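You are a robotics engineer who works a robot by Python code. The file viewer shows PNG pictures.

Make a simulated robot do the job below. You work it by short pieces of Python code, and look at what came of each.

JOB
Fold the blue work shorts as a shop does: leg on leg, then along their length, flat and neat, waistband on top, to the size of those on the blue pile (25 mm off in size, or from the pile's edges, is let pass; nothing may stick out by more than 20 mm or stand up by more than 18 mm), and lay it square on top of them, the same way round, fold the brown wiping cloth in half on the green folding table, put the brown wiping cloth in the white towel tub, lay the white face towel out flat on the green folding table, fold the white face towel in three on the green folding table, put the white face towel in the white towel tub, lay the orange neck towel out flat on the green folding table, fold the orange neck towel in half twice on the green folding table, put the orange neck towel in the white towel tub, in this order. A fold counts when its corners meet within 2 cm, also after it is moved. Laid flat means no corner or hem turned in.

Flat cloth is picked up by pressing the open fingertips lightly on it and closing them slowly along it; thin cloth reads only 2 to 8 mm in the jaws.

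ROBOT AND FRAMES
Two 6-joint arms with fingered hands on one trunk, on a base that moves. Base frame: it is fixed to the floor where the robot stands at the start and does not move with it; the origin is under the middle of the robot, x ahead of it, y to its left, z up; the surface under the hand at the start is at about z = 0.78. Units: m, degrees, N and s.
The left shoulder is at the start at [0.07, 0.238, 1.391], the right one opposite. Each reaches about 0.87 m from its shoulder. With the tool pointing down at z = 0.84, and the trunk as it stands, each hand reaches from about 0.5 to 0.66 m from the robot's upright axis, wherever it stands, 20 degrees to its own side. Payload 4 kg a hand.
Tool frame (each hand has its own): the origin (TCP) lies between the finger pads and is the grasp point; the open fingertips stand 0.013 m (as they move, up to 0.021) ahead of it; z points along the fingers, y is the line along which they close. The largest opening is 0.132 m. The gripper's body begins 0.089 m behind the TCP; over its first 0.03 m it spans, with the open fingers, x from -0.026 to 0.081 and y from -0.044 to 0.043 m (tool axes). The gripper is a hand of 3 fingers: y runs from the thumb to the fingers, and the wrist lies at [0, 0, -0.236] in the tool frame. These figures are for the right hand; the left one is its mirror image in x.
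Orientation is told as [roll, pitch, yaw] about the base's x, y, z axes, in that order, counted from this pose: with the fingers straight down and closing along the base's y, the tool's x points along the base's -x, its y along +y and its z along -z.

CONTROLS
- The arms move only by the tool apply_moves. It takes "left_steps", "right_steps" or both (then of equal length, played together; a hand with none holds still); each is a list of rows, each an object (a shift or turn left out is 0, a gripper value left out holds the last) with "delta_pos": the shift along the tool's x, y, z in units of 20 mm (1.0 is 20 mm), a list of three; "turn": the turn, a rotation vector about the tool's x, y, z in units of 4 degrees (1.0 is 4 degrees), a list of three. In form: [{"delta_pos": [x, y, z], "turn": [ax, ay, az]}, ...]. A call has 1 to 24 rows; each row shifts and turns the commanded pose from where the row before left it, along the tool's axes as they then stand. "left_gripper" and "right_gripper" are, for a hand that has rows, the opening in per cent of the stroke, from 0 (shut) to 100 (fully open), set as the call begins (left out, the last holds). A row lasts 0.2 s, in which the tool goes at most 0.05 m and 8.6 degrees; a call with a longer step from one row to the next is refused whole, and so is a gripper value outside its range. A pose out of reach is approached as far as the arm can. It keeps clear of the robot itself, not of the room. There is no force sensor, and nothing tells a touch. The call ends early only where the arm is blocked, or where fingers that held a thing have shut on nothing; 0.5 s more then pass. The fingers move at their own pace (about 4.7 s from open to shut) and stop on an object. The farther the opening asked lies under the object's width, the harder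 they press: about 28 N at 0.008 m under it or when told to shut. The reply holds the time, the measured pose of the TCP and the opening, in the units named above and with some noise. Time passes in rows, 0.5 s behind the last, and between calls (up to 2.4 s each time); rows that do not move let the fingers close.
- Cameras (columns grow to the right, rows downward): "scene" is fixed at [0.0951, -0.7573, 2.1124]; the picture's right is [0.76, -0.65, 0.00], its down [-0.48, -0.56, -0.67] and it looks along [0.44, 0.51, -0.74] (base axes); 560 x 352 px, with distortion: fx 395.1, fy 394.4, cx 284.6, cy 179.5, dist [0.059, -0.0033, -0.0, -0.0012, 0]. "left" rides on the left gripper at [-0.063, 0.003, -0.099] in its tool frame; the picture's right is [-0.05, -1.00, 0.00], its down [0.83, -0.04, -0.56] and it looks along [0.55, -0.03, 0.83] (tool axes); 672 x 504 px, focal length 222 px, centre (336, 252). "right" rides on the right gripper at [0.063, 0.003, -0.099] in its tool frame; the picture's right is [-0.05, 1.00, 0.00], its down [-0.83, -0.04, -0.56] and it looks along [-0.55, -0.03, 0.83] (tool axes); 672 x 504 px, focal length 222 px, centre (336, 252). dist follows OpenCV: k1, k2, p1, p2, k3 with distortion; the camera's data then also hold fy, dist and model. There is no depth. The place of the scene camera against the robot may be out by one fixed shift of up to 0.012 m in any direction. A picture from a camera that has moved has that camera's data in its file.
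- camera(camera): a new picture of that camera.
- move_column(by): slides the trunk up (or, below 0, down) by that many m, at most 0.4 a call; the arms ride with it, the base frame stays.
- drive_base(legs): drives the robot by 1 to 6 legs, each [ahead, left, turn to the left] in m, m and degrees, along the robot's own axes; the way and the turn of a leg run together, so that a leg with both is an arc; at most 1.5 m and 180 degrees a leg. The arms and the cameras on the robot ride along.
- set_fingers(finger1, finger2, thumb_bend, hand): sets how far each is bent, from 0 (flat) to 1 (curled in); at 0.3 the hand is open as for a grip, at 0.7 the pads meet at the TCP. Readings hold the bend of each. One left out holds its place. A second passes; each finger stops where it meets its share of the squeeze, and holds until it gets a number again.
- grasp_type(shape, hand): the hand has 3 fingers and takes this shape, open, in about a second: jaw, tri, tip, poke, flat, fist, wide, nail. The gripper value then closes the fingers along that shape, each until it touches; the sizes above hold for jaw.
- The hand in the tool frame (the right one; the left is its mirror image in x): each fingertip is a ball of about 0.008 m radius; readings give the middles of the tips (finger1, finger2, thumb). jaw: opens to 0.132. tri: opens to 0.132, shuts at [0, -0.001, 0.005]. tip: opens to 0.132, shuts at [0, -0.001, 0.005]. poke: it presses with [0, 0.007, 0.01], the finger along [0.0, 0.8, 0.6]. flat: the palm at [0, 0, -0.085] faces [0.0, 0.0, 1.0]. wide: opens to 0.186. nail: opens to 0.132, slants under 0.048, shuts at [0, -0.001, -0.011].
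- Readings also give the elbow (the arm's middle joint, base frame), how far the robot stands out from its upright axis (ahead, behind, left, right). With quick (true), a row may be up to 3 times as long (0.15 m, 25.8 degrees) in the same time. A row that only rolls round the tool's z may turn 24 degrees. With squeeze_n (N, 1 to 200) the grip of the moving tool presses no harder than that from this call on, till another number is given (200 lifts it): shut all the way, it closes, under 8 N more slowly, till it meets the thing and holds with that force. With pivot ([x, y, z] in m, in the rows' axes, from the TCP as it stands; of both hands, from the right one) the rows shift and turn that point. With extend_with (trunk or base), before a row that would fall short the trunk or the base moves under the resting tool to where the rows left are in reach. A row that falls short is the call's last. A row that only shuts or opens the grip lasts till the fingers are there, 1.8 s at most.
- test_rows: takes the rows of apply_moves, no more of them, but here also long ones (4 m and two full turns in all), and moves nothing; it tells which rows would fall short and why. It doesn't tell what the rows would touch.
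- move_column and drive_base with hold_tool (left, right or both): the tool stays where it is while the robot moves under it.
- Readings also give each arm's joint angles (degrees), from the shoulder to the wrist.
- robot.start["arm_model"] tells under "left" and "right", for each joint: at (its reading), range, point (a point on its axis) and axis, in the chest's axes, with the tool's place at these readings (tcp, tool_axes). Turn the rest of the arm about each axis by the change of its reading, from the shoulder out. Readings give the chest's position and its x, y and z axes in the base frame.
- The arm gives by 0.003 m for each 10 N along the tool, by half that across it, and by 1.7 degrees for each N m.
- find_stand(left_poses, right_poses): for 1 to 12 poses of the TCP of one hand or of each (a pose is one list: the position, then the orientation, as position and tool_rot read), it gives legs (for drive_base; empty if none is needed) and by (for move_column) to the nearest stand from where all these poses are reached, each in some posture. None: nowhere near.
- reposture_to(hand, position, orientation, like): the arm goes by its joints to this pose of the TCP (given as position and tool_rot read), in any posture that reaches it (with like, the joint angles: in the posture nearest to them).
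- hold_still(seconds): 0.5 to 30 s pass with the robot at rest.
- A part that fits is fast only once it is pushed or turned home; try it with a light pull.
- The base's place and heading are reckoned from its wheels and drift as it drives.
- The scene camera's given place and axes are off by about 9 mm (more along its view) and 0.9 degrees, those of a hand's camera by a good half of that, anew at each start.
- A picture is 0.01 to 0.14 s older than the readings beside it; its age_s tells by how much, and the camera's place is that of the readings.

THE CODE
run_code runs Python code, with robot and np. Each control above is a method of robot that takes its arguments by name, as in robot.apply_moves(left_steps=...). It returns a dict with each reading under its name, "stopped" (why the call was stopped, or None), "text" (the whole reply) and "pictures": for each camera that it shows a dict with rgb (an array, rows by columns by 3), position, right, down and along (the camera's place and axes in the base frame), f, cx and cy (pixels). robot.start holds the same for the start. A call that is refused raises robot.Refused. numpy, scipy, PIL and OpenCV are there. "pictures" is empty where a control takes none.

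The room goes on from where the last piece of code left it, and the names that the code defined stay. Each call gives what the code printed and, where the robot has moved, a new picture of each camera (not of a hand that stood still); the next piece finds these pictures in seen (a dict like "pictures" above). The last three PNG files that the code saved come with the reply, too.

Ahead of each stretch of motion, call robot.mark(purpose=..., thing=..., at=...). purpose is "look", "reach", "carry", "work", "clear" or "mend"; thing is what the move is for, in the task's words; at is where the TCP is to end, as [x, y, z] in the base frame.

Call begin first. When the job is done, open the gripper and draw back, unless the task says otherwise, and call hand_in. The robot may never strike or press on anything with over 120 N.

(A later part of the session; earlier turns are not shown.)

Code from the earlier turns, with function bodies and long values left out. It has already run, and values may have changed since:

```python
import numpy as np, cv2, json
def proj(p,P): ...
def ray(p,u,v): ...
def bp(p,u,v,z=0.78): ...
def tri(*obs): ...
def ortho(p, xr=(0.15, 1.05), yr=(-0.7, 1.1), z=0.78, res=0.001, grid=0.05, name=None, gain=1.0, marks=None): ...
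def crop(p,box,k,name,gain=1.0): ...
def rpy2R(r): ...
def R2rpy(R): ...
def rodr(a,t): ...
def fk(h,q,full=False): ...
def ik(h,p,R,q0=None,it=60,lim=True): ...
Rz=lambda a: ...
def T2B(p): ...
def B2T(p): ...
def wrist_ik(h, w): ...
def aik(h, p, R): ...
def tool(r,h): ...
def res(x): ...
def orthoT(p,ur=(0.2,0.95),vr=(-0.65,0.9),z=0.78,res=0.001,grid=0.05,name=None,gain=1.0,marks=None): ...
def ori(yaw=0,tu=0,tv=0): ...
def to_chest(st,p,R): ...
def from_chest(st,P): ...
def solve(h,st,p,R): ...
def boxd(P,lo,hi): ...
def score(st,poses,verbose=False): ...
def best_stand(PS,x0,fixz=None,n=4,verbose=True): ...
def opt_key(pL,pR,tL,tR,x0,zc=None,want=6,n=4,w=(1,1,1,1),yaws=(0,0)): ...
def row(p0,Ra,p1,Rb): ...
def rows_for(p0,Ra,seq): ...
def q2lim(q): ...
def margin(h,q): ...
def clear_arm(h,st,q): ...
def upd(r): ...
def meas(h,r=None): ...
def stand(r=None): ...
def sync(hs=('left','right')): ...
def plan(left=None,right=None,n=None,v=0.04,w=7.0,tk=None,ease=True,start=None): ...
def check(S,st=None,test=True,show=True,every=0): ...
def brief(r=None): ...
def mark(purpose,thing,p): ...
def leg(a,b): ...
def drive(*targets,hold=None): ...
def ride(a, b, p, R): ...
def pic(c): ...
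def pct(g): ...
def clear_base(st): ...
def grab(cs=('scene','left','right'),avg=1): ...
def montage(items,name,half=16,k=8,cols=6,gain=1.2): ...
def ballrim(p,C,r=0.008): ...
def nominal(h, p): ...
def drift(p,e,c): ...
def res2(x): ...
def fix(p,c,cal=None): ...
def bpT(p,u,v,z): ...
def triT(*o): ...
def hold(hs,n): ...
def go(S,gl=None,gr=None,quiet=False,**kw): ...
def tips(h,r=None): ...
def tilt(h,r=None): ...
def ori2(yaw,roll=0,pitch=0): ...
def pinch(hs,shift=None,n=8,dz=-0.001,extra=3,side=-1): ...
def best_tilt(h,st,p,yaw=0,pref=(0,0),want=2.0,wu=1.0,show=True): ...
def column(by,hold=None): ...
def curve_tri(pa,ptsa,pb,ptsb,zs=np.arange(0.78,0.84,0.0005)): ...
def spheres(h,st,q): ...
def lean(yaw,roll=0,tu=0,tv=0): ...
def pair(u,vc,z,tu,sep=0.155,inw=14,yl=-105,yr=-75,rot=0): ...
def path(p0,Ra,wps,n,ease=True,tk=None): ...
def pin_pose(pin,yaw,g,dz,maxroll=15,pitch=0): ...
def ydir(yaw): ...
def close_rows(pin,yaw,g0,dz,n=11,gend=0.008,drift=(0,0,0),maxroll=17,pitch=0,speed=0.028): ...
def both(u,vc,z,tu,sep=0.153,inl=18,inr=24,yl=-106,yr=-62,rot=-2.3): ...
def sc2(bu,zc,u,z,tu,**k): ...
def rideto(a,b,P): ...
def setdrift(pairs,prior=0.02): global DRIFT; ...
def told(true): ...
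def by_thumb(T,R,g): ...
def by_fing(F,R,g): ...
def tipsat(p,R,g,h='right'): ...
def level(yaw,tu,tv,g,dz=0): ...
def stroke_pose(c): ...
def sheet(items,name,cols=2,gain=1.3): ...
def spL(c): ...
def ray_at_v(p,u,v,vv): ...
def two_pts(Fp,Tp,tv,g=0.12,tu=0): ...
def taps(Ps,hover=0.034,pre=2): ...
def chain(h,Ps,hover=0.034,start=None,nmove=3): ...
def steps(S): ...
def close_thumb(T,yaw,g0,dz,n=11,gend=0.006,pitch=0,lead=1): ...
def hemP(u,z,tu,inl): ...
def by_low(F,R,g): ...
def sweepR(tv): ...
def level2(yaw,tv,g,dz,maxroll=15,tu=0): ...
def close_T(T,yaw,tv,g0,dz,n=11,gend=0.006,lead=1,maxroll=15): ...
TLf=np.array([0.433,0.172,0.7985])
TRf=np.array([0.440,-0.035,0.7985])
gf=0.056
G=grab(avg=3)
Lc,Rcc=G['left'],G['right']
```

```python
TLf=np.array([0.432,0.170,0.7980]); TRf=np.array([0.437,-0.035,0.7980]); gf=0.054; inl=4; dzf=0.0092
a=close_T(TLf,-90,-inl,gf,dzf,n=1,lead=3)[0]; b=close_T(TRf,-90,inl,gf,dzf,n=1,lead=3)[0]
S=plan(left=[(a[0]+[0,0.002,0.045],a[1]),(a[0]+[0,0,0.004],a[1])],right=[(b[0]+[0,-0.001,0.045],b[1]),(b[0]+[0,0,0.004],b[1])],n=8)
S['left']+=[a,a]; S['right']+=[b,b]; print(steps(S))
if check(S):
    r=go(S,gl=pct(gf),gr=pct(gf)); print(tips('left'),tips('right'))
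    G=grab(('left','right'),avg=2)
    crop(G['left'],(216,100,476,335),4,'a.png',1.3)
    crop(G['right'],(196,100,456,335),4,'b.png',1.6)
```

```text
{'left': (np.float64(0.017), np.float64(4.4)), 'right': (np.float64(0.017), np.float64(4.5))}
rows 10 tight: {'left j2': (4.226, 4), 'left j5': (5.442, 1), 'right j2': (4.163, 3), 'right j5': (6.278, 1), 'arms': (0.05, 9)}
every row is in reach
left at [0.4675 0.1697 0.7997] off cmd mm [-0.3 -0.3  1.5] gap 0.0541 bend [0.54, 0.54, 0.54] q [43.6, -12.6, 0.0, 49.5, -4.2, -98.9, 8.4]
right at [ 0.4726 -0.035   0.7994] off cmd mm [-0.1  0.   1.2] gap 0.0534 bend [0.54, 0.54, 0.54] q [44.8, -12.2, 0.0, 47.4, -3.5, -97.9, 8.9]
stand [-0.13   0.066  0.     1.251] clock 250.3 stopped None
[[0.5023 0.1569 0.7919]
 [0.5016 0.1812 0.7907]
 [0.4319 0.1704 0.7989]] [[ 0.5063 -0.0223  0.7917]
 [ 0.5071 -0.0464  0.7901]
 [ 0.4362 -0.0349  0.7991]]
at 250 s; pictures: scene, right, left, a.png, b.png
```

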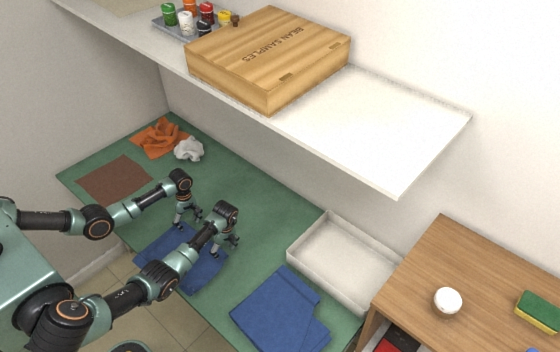

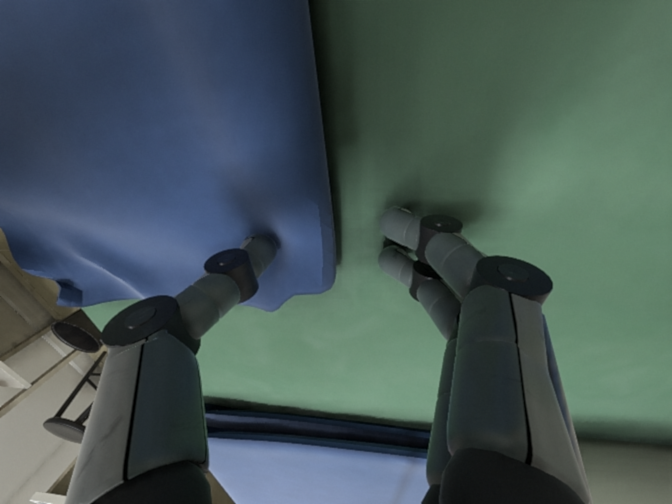

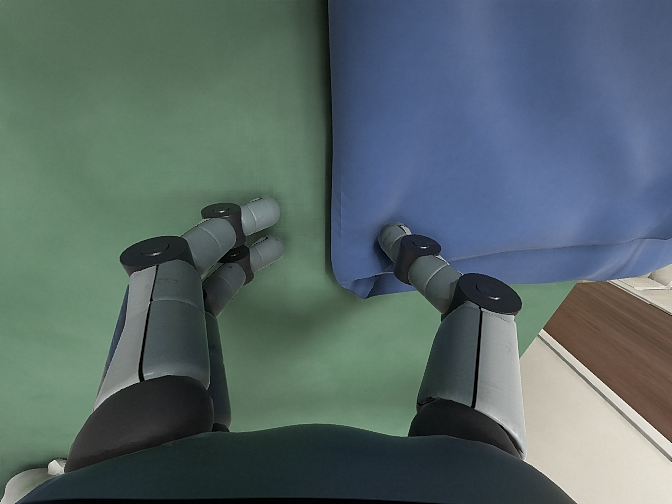

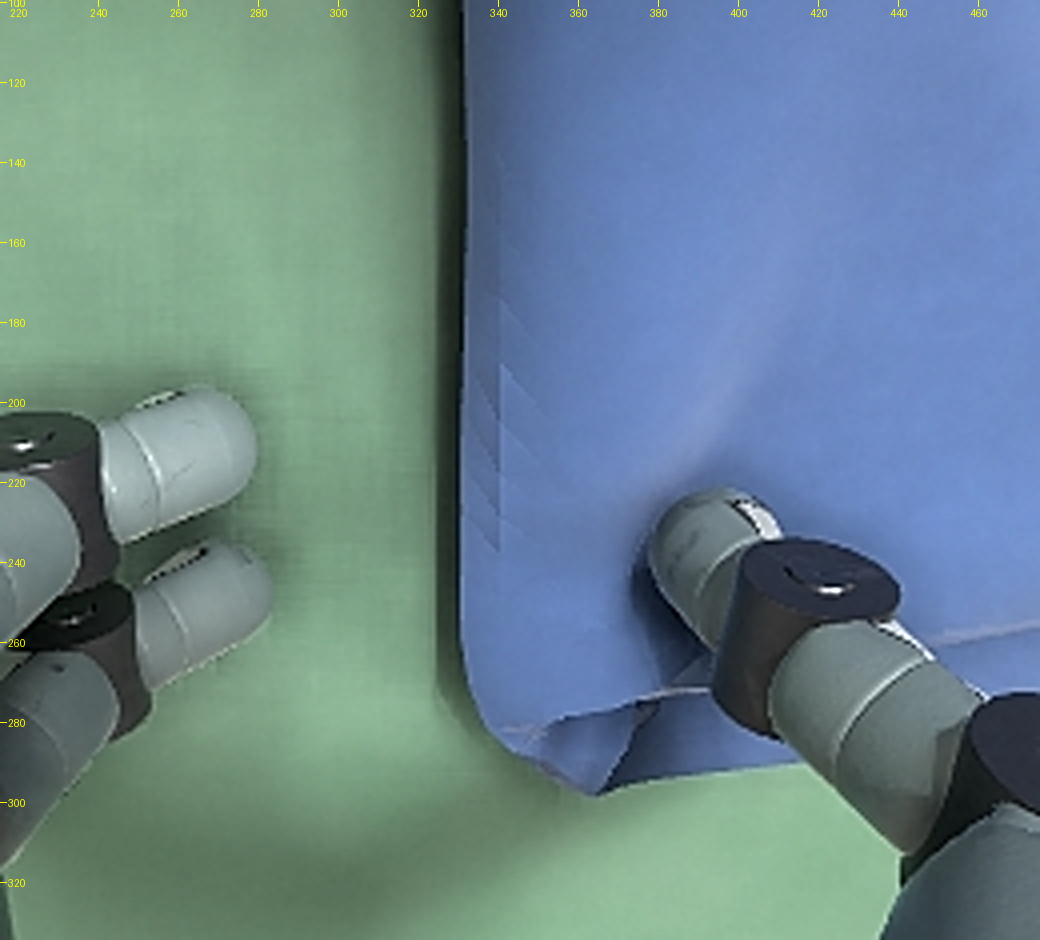

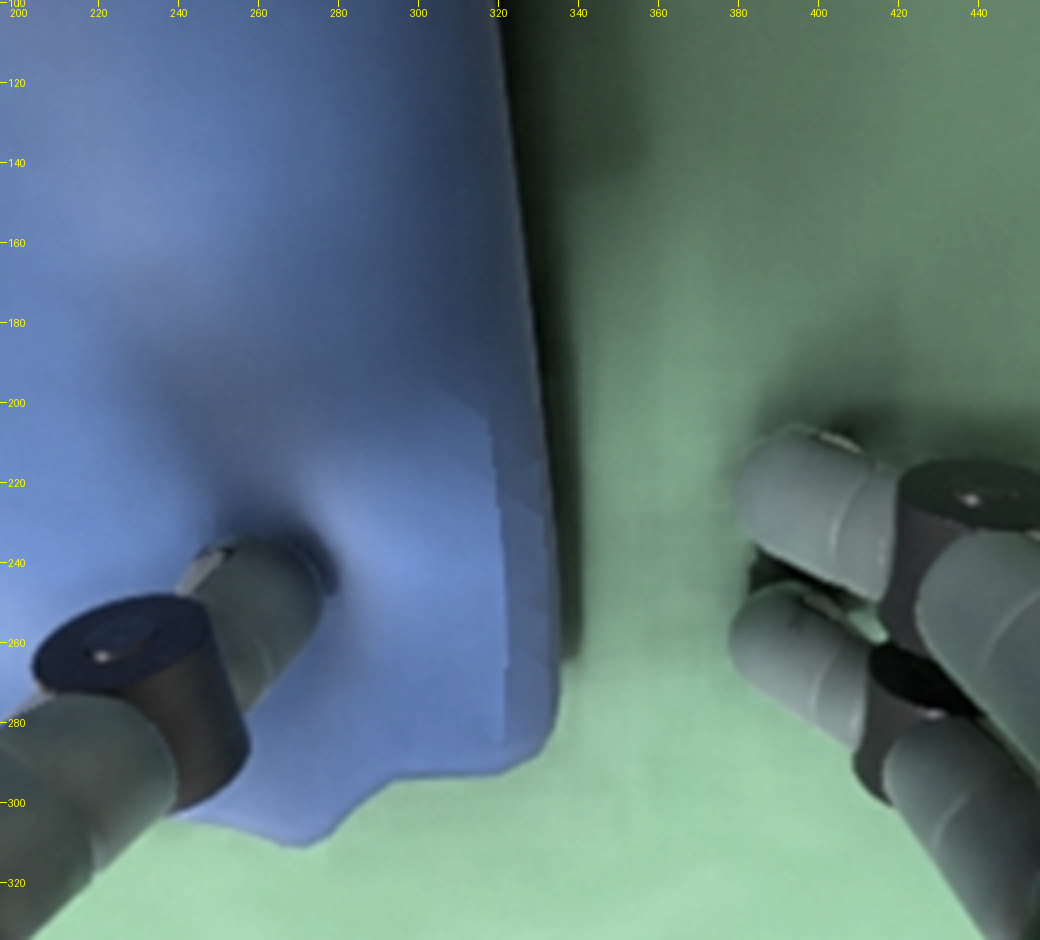

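```python
S={'left':close_T(TLf,-90,-inl,gf,dzf,n=12,gend=0.011),'right':close_T(TRf,-90,inl,gf,dzf,n=12,gend=0.011)}
print(steps(S))
if check(S):
    r=go(S,gl=0,gr=0); print(tips('left'),tips('right'))
    G=grab(('left','right'),avg=2)
    crop(G['left'],(216,100,476,335),4,'a.png',1.3)
    crop(G['right'],(196,100,456,335),4,'b.png',1.6)
```

```text
{'left': (np.float64(0.003), np.float64(2.3)), 'right': (np.float64(0.003), np.float64(2.3))}
rows 12 tight: {'left j2': (4.672, 1), 'right j2': (4.898, 1), 'arms': (0.049, 7)}
every row is in reach
left at [0.4495 0.1699 0.8007] off cmd mm [ 3.  -0.1  2.5] gap 0.0096 bend [0.69, 0.69, 0.67] q [49.2, -11.8, 0.0, 38.6, -1.6, -102.3, 9.2]
right at [ 0.4537 -0.0346  0.7999] off cmd mm [2.1 0.4 1.7] gap 0.0048 bend [0.7, 0.69, 0.67] q [50.2, -11.5, 0.0, 36.8, -0.8, -101.2, 9.5]
stand [-0.129  0.066  0.     1.251] clock 253.2 stopped None
[[0.4589 0.1577 0.7948]
 [0.4587 0.1811 0.7921]
 [0.4378 0.1702 0.8019]] [[ 0.46   -0.022   0.7946]
 [ 0.4609 -0.0459  0.7915]
 [ 0.4379 -0.0348  0.799 ]]
at 253 s; pictures: scene, right, left, a.png, b.png
```

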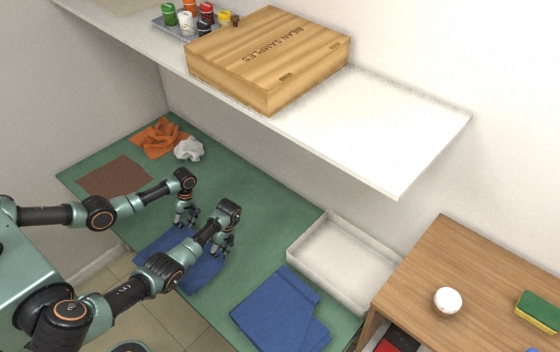

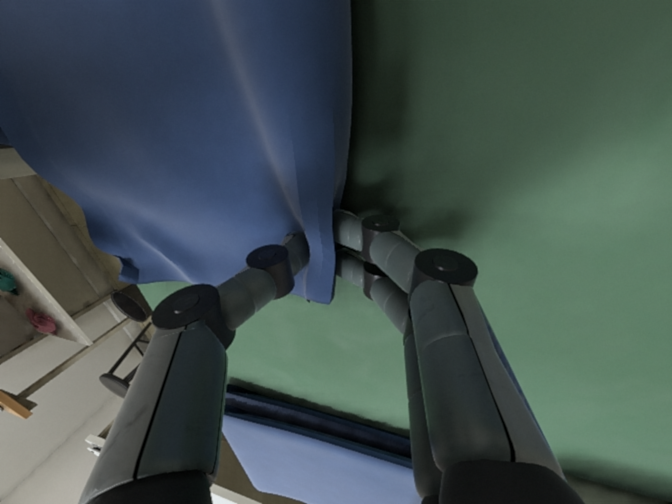

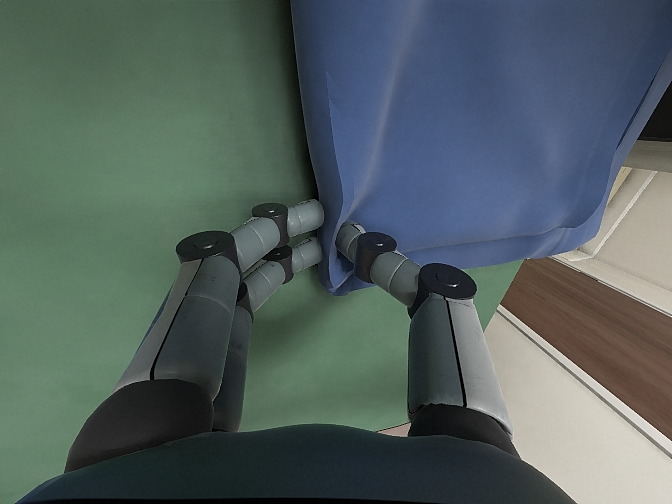

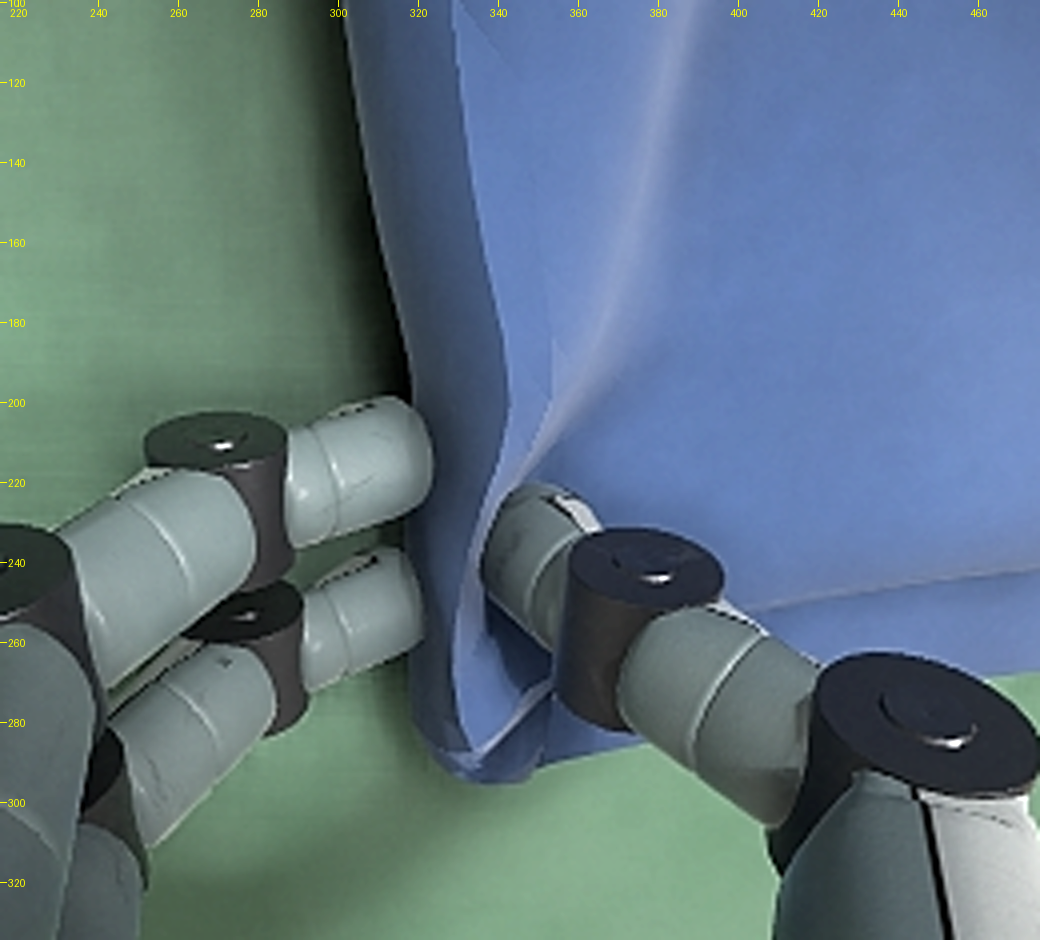

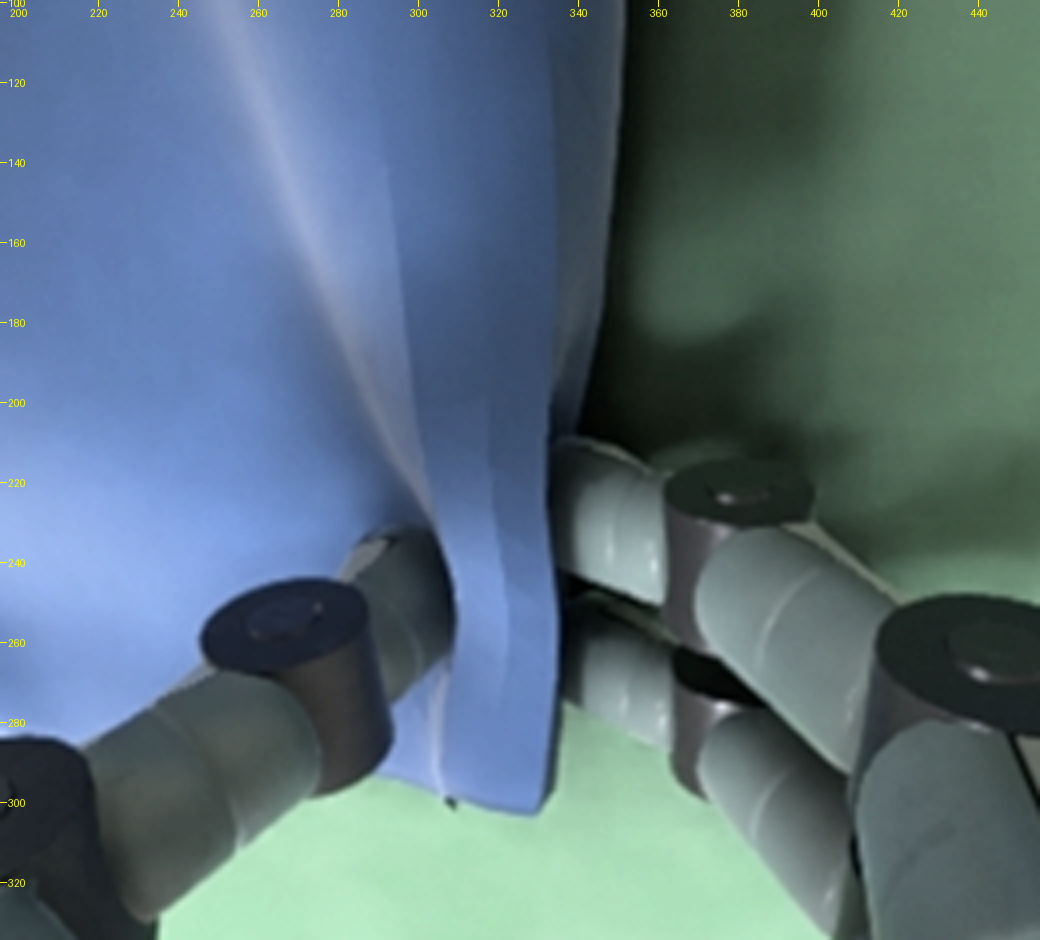

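```python
def pk(u,vc,z,tu,inl,sep=0.205,rot=0,du=0.0025):
    M=Rz(rot); c=np.array([u,vc,z])
    return (c+M@[-du,sep/2,0],M@ori(-90,tu,-inl)),(c+M@[du,-sep/2,0],M@ori(-90,tu,inl))
K=[pk(0.452,0.0675,0.83,-8,7),pk(0.49,0.0675,0.93,12,11),pk(0.56,0.0675,1.05,32,12),pk(0.62,0.0675,1.11,43,11)]
S=plan(left=[k[0] for k in K],right=[k[1] for k in K],n=16); print(steps(S))
if check(S,every=4):
    mark('carry','blue work shorts',[0.325,-0.37,0.83])
    r=go(S)
    G=grab(avg=3)
    crop(G['scene'],(130,110,330,280),5,'a.png',1.5)
```

```text
{'left': (np.float64(0.032), np.float64(5.4)), 'right': (np.float64(0.032), np.float64(5.4))}
0 left [0.447 0.17  0.807] [  46.  -12.   45.   -1. -104.    9.]
0 right [ 0.452 -0.035  0.807] [  48.  -12.   41.   -1. -102.    9.]
4 left [0.464 0.17  0.879] [  37.  -13.   74.   -1. -109.    7.]
4 right [ 0.469 -0.035  0.879] [  38.  -13.   72.   -2. -108.    7.]
8 left [0.517 0.17  0.988] [  40.  -14.   87.   -2. -106.    6.]
8 right [ 0.522 -0.035  0.988] [  41.  -14.   86.   -2. -105.    6.]
12 left [0.583 0.17  1.078] [ 48. -14.  85.  -3. -96.   6.]
12 right [ 0.588 -0.035  1.078] [ 49. -14.  83.  -3. -95.   6.]
15 left [0.618 0.17  1.11 ] [ 53. -13.  80.  -3. -89.   6.]
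15 right [ 0.622 -0.035  1.11 ] [ 53. -13.  78.  -3. -88.   6.]
rows 16 tight: {'left j2': (1.703, 7), 'left j5': (5.768, 4), 'right j2': (1.542, 7), 'right j5': (6.635, 4)}
every row is in reach
left at [0.6181 0.1694 1.1104] off cmd mm [ 0.6 -0.6  0.4] gap 0.009 bend [0.7, 0.7, 0.67] q [52.7, -13.8, 0.0, 80.7, -3.6, -89.7, 6.3]
right at [ 0.6223 -0.0346  1.1094] off cmd mm [-0.2  0.4 -0.6] gap 0.0058 bend [0.71, 0.7, 0.66] q [53.1, -13.4, 0.0, 79.7, -3.2, -89.0, 6.2]
stand [-0.128  0.066  0.     1.251] clock 257.2 stopped None
at 257 s; pictures: scene, right, left, a.png
```

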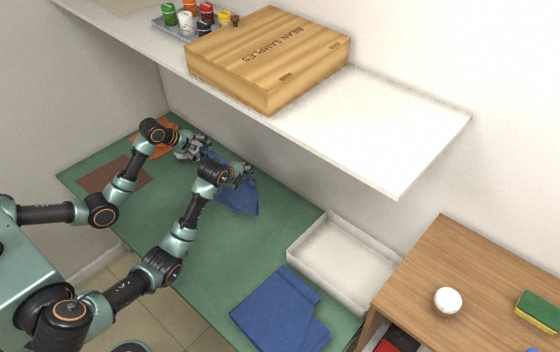

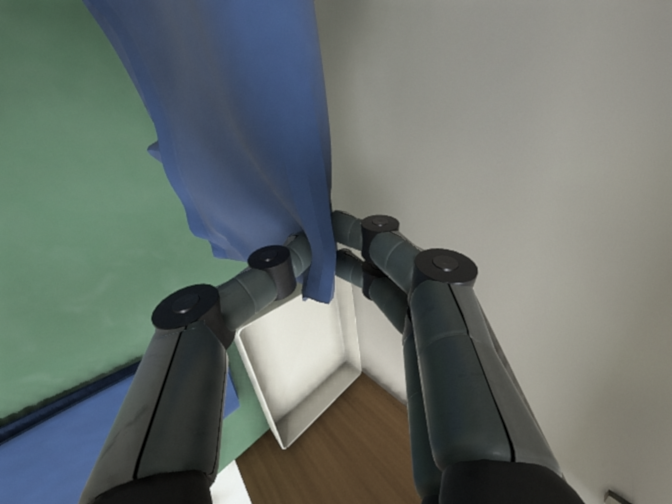

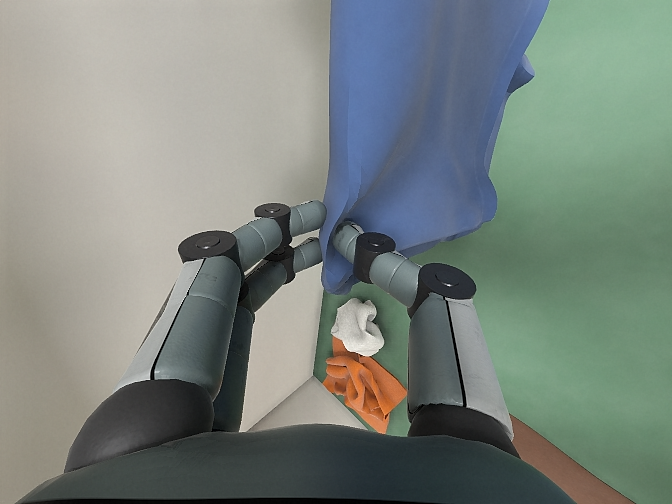

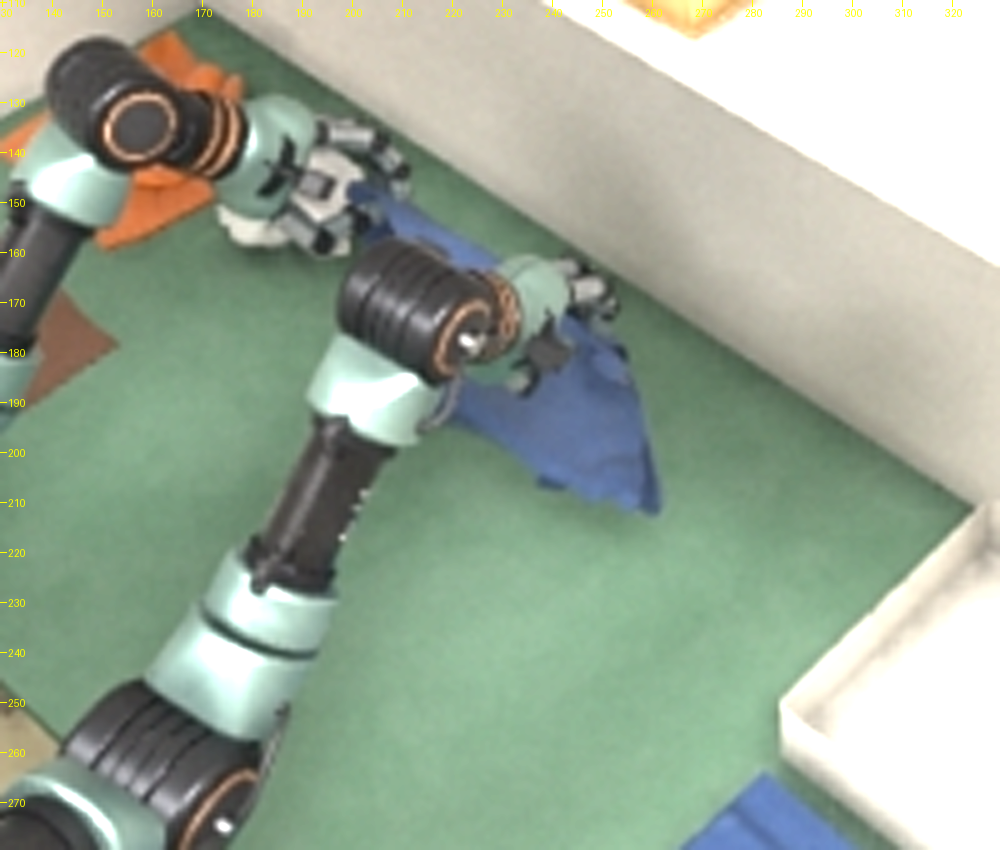

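```python
drive([-0.185,-0.385,0])
G=grab(avg=3)
crop(G['scene'],(220,190,420,352),5,'a.png',1.5)
crop(G['left'],(250,0,672,360),2.6,'b.png',1.2)
crop(G['right'],(0,0,422,420),2.4,'c.png',1.6)
```

```text
legs [[-0.057, -0.451, 0.0]] took 5.5
left at [ 0.5684 -0.2655  1.109 ] off cmd mm [0. 0. 0.] gap 0.009 bend [0.7, 0.7, 0.67] q [52.6, -13.8, 0.0, 80.7, -3.6, -89.6, 6.3]
right at [ 0.5734 -0.4697  1.1093] off cmd mm [0. 0. 0.] gap 0.0058 bend [0.71, 0.7, 0.66] q [53.1, -13.3, 0.0, 79.6, -3.1, -88.9, 6.2]
stand [-0.178 -0.37   0.     1.251] clock 262.7 stopped None
at 263 s; pictures: scene, right, left, a.png, b.png, c.png
```

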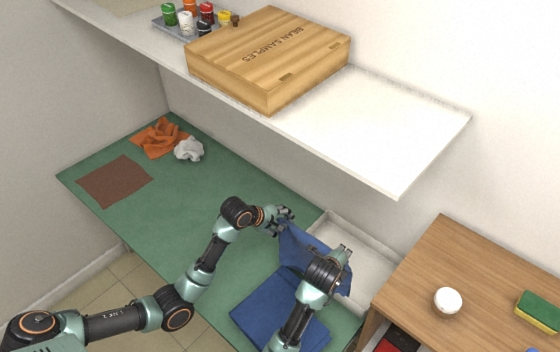

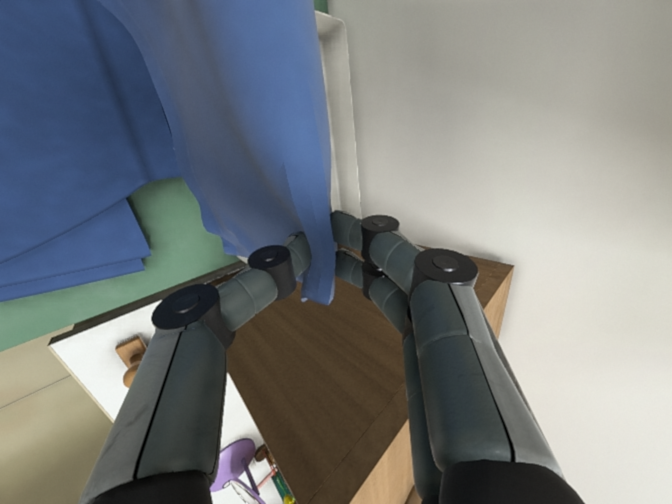

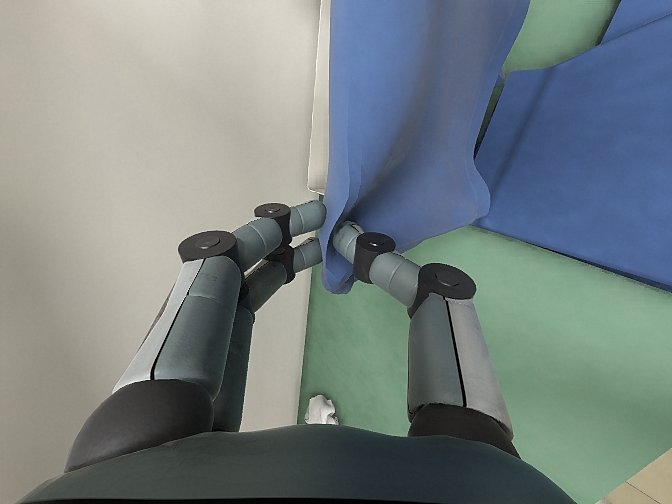

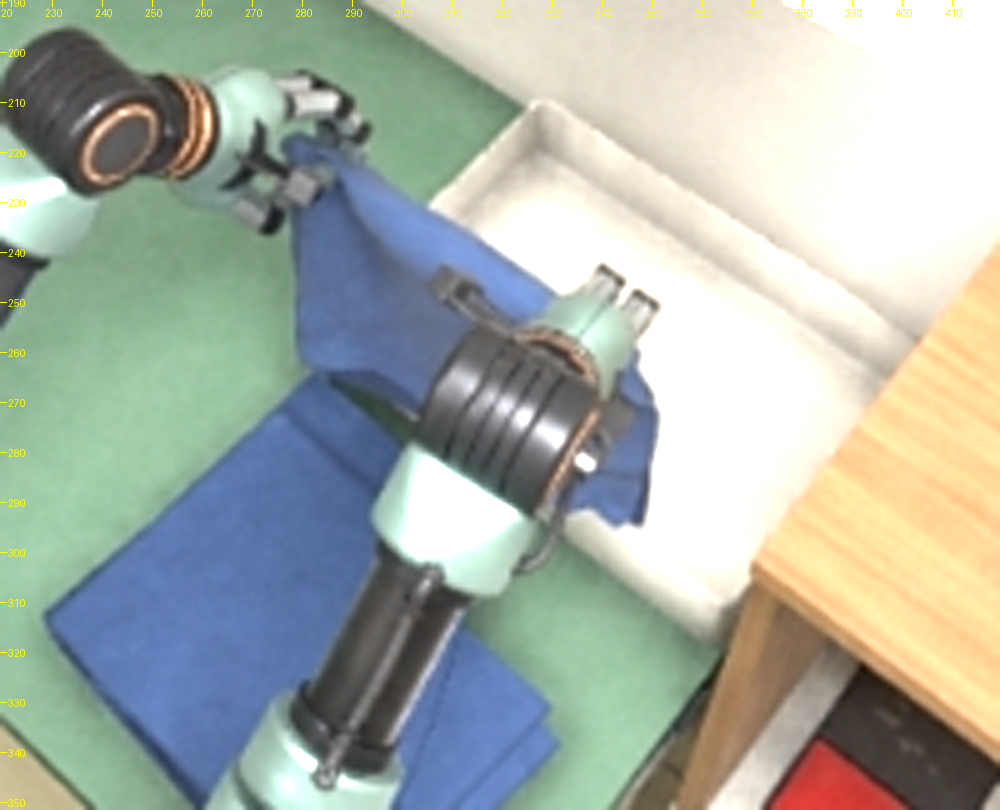

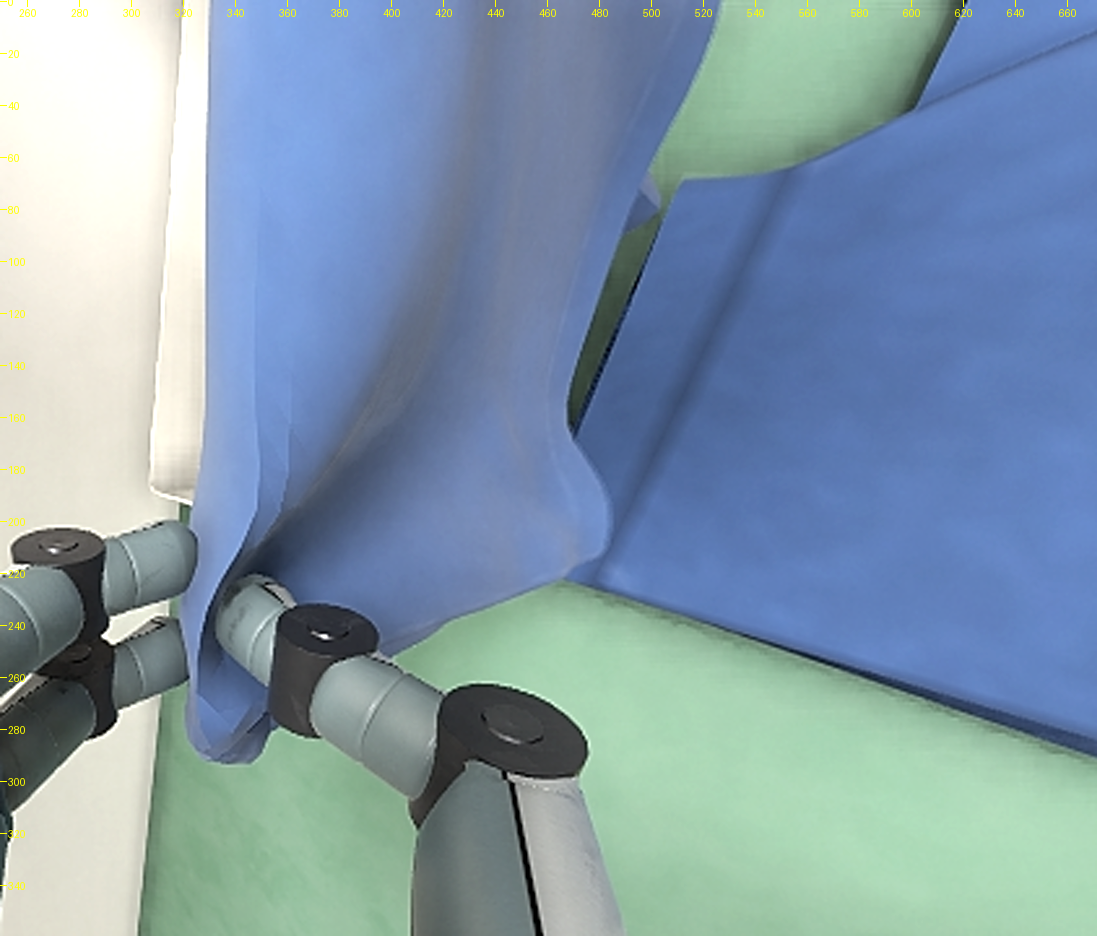

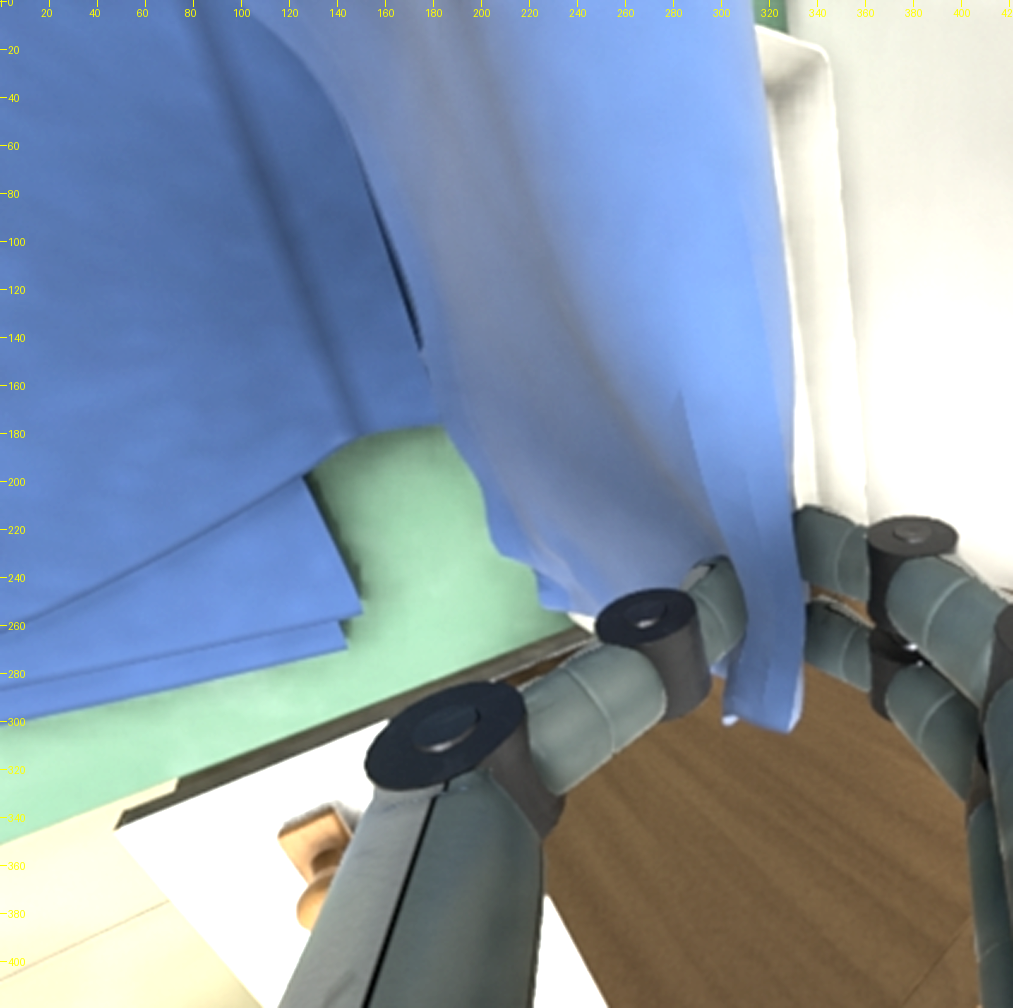

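```python
Ld,Rd=G['left'],G['right']
print('B',triT((Ld,511,69),(Rd,184,177)),bpT(Ld,511,69,0.808).round(4),bpT(Rd,184,177,0.808).round(4))
print('notch',triT((Ld,602,42),(Rd,126,197)))
print('hem1',bpT(Rd,150,255,0.80).round(4),'hem2',bpT(Rd,143,270,0.788).round(4))
print('left edge',[bpT(Ld,*uv,0.808).round(4).tolist() for uv in[(480,224),(560,250),(670,283)]])
print('table corner',bpT(Rd,0,352,0.781).round(3),bpT(Rd,73,323,0.781).round(3),bpT(Rd,235,262,0.781).round(3))
print('tub rim',bpT(Ld,307,188,0.855).round(3),bpT(Rd,343,20,0.855).round(3))
```

```text
B (array([ 0.5698, -0.4287,  0.8101]), array([0.0025, 0.0025])) [ 0.5727 -0.4291  0.808 ] [ 0.5676 -0.4291  0.808 ]
notch (array([ 0.5003, -0.442 ,  0.816 ]), array([0.0007, 0.0007]))
hem1 [ 0.4943 -0.522   0.8   ] hem2 [ 0.4789 -0.5426  0.788 ]
left edge [[0.5407, -0.2405, 0.808], [0.4477, -0.2343, 0.808], [0.3596, -0.231, 0.808]]
table corner [ 0.331 -0.584  0.781] [ 0.391 -0.583  0.781] [ 0.601 -0.584  0.781]
tub rim [ 0.873 -0.23   0.855] [ 0.863 -0.227  0.855]
at 263 s; pictures: none, as the robot has not moved
```

```python
sync(); vcp=-0.377
K=[pk(0.625,vcp+0.003,1.142,54,10),pk(0.678,vcp,1.12,63,10),pk(0.665,vcp,1.06,60,10),pk(0.625,vcp,1.0,52,10),pk(0.585,vcp,0.938,43,10)]
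S=plan(left=[k[0] for k in K],right=[k[1] for k in K],n=16); print(steps(S))
if check(S,every=4):
    r=go(S)
    if not r.get('bad'):
        G=grab(avg=2); crop(G['scene'],(220,190,420,352),5,'a.png',1.5)
        b=stand(); b[0]-=0.168; b[2]=-0.3
        drive(b)
        G=grab(avg=3)
        crop(G['scene'],(200,220,400,352),5,'b.png',1.5)
        orthoT(G['left'],(0.25,0.7),(-0.62,-0.15),0.825,0.0006,0.05,'c.png',1.2)
```

```text
{'left': (np.float64(0.034), np.float64(3.8)), 'right': (np.float64(0.034), np.float64(3.8))}
0 left [ 0.575 -0.266  1.117] [ 53. -13.  79.  -3. -88.   7.]
0 right [ 0.58  -0.471  1.117] [ 54. -13.  77.  -3. -87.   6.]
4 left [ 0.635 -0.272  1.141] [ 57. -13.  68.  -5. -69.   7.]
4 right [ 0.64  -0.477  1.141] [ 58. -12.  67.  -4. -69.   6.]
8 left [ 0.659 -0.274  1.052] [ 52. -12.  59.  -5. -52.   6.]
8 right [ 0.664 -0.48   1.052] [ 53. -11.  58.  -3. -51.   5.]
12 left [ 0.604 -0.274  0.971] [ 43. -13.  67.  -5. -62.   5.]
12 right [ 0.609 -0.48   0.971] [ 44. -11.  66.  -3. -62.   4.]
15 left [ 0.582 -0.274  0.938] [ 40. -13.  68.  -4. -65.   5.]
15 right [ 0.587 -0.48   0.938] [ 41. -11.  67.  -2. -65.   4.]
rows 16 tight: {'left j2': (2.759, 15), 'right j2': (4.688, 15), 'right cab': (0.035, 9)}
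every row is in reach
left at [ 0.5819 -0.276   0.9388] off cmd mm [-0.6 -1.5  0.8] gap 0.009 bend [0.7, 0.7, 0.67] q [40.1, -13.3, 0.0, 69.3, -4.4, -66.0, 4.2]
right at [ 0.5866 -0.4819  0.9384] off cmd mm [-0.9 -2.4  0.4] gap 0.0061 bend [0.71, 0.7, 0.66] q [40.3, -11.1, 0.0, 69.3, -2.3, -65.9, 4.5]
stand [-0.179 -0.372  0.     1.251] clock 268.7 stopped None
legs [[-0.168, -0.0, -0.3]] took 2.2
left at [ 0.4188 -0.2761  0.9388] off cmd mm [0. 0. 0.] gap 0.009 bend [0.7, 0.7, 0.67] q [40.1, -13.3, 0.0, 69.3, -4.5, -66.0, 4.2]
right at [ 0.4239 -0.4814  0.9385] off cmd mm [0. 0. 0.] gap 0.0061 bend [0.71, 0.71, 0.66] q [40.3, -11.1, 0.0, 69.2, -2.4, -65.9, 4.5]
stand [-0.342 -0.373  0.3    1.251] clock 270.9 stopped None
at 271 s; pictures: scene, right, left, a.png, b.png, c.png
```

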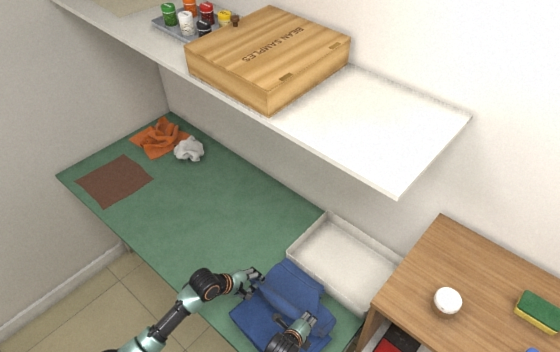

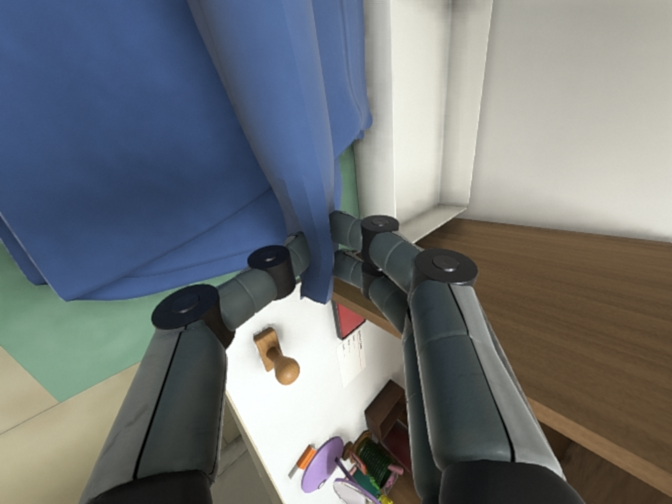

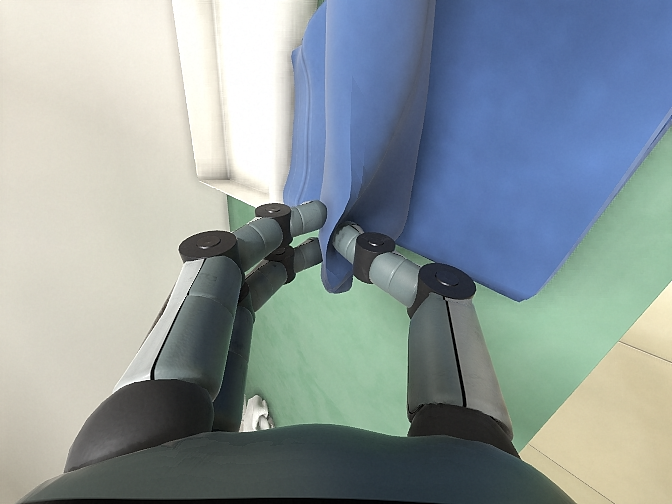

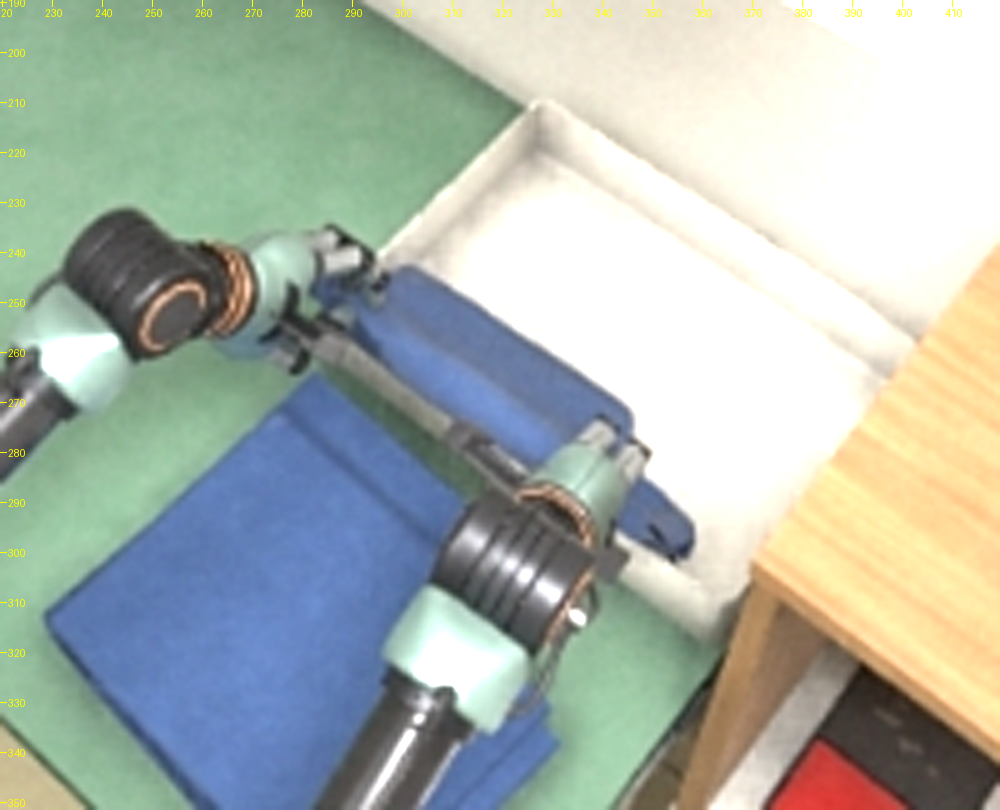

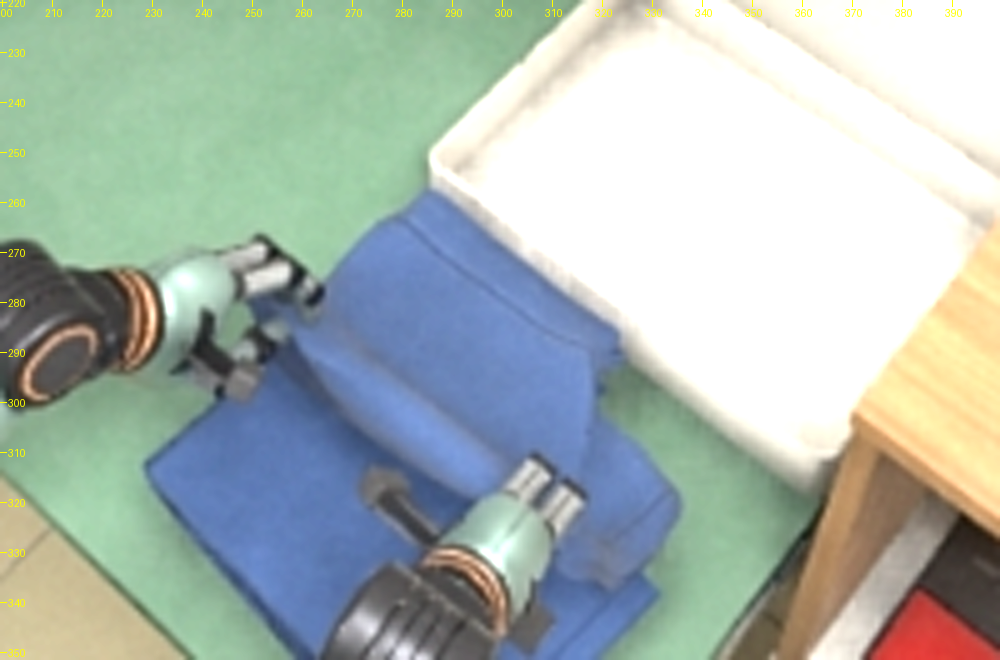

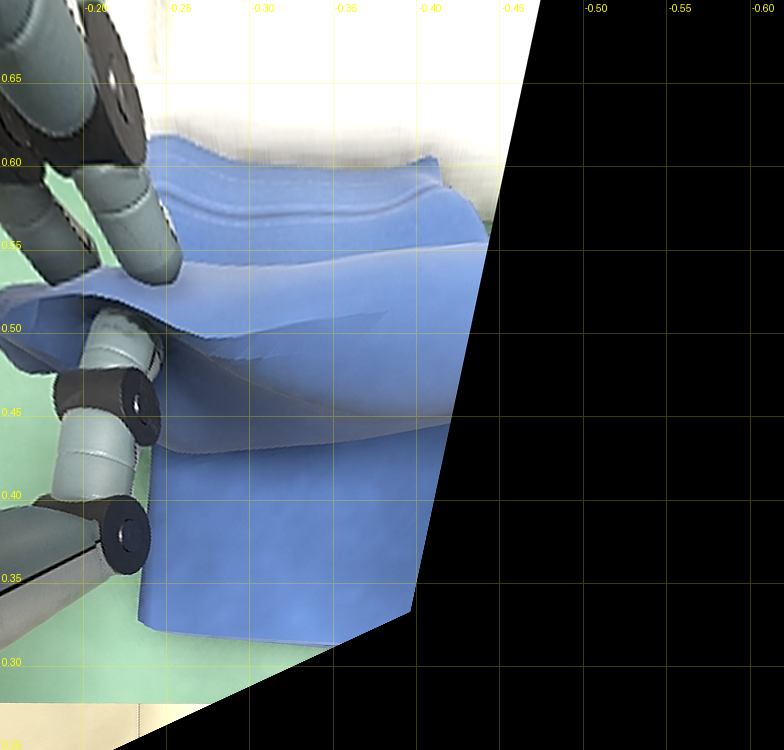

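```python
Le,Re_=G['left'],G['right']
print('near-left',bpT(Le,520,301,0.81).round(4),'near-right',bpT(Re_,67,301,0.808).round(4),bpT(Re_,36,286,0.79).round(4))
print('table corner',bpT(Re_,58,402,0.781).round(4))
print('waist',triT((Le,292,51),(Re_,372,121)),bpT(Le,284,200,0.83).round(3))
K=[pk(0.382,-0.379,0.893,36,11),pk(0.343,-0.379,0.845,28,11)]
S=plan(left=[k[0] for k in K],right=[k[1] for k in K],n=8); print(steps(S))
if check(S,every=4):
    r=go(S)
    G=grab(avg=3)
    crop(G['scene'],(200,220,400,352),5,'a.png',1.5)
    orthoT(G['left'],(0.25,0.7),(-0.62,-0.15),0.825,0.0006,0.05,'b.png',1.2)
    orthoT(G['right'],(0.25,0.7),(-0.62,-0.15),0.825,0.0006,0.05,'c.png',1.5)
```

```text
near-left [ 0.326  -0.2268  0.81  ] near-right [ 0.3032 -0.5004  0.808 ] [ 0.2913 -0.4895  0.79  ]
table corner [ 0.2584 -0.5826  0.781 ]
waist (array([ 0.596 , -0.4092,  0.8303]), array([0.0009, 0.0009])) [ 0.609 -0.245  0.83 ]
{'left': (np.float64(0.021), np.float64(2.6)), 'right': (np.float64(0.021), np.float64(2.6))}
0 left [ 0.413 -0.276  0.932] [ 40. -13.  68.  -4. -66.   4.]
0 right [ 0.418 -0.481  0.932] [ 40. -11.  68.  -2. -66.   5.]
4 left [ 0.365 -0.276  0.876] [ 34. -13.  71.  -2. -72.   4.]
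4 right [ 0.371 -0.482  0.876] [ 35. -11.  71.  -1. -72.   4.]
7 left [ 0.34  -0.276  0.845] [ 32. -13.  71.  -2. -75.   4.]
7 right [ 0.346 -0.482  0.845] [ 32. -11.  71.  -0. -75.   4.]
rows 8 tight: {'left j2': (0.785, 7), 'right j2': (2.935, 7)}
every row is in reach
left at [ 0.3409 -0.2769  0.8456] off cmd mm [ 0.4 -0.4  0.6] gap 0.009 bend [0.7, 0.7, 0.67] q [31.6, -13.3, 0.0, 72.6, -2.9, -75.6, 3.9]
right at [ 0.3459 -0.4817  0.8452] off cmd mm [ 0.4 -0.2  0.2] gap 0.0061 bend [0.71, 0.71, 0.66] q [31.9, -10.8, 0.0, 72.6, -0.5, -75.6, 3.7]
stand [-0.342 -0.373  0.3    1.251] clock 273.1 stopped None
at 273 s; pictures: scene, right, left, a.png, b.png, c.png
```

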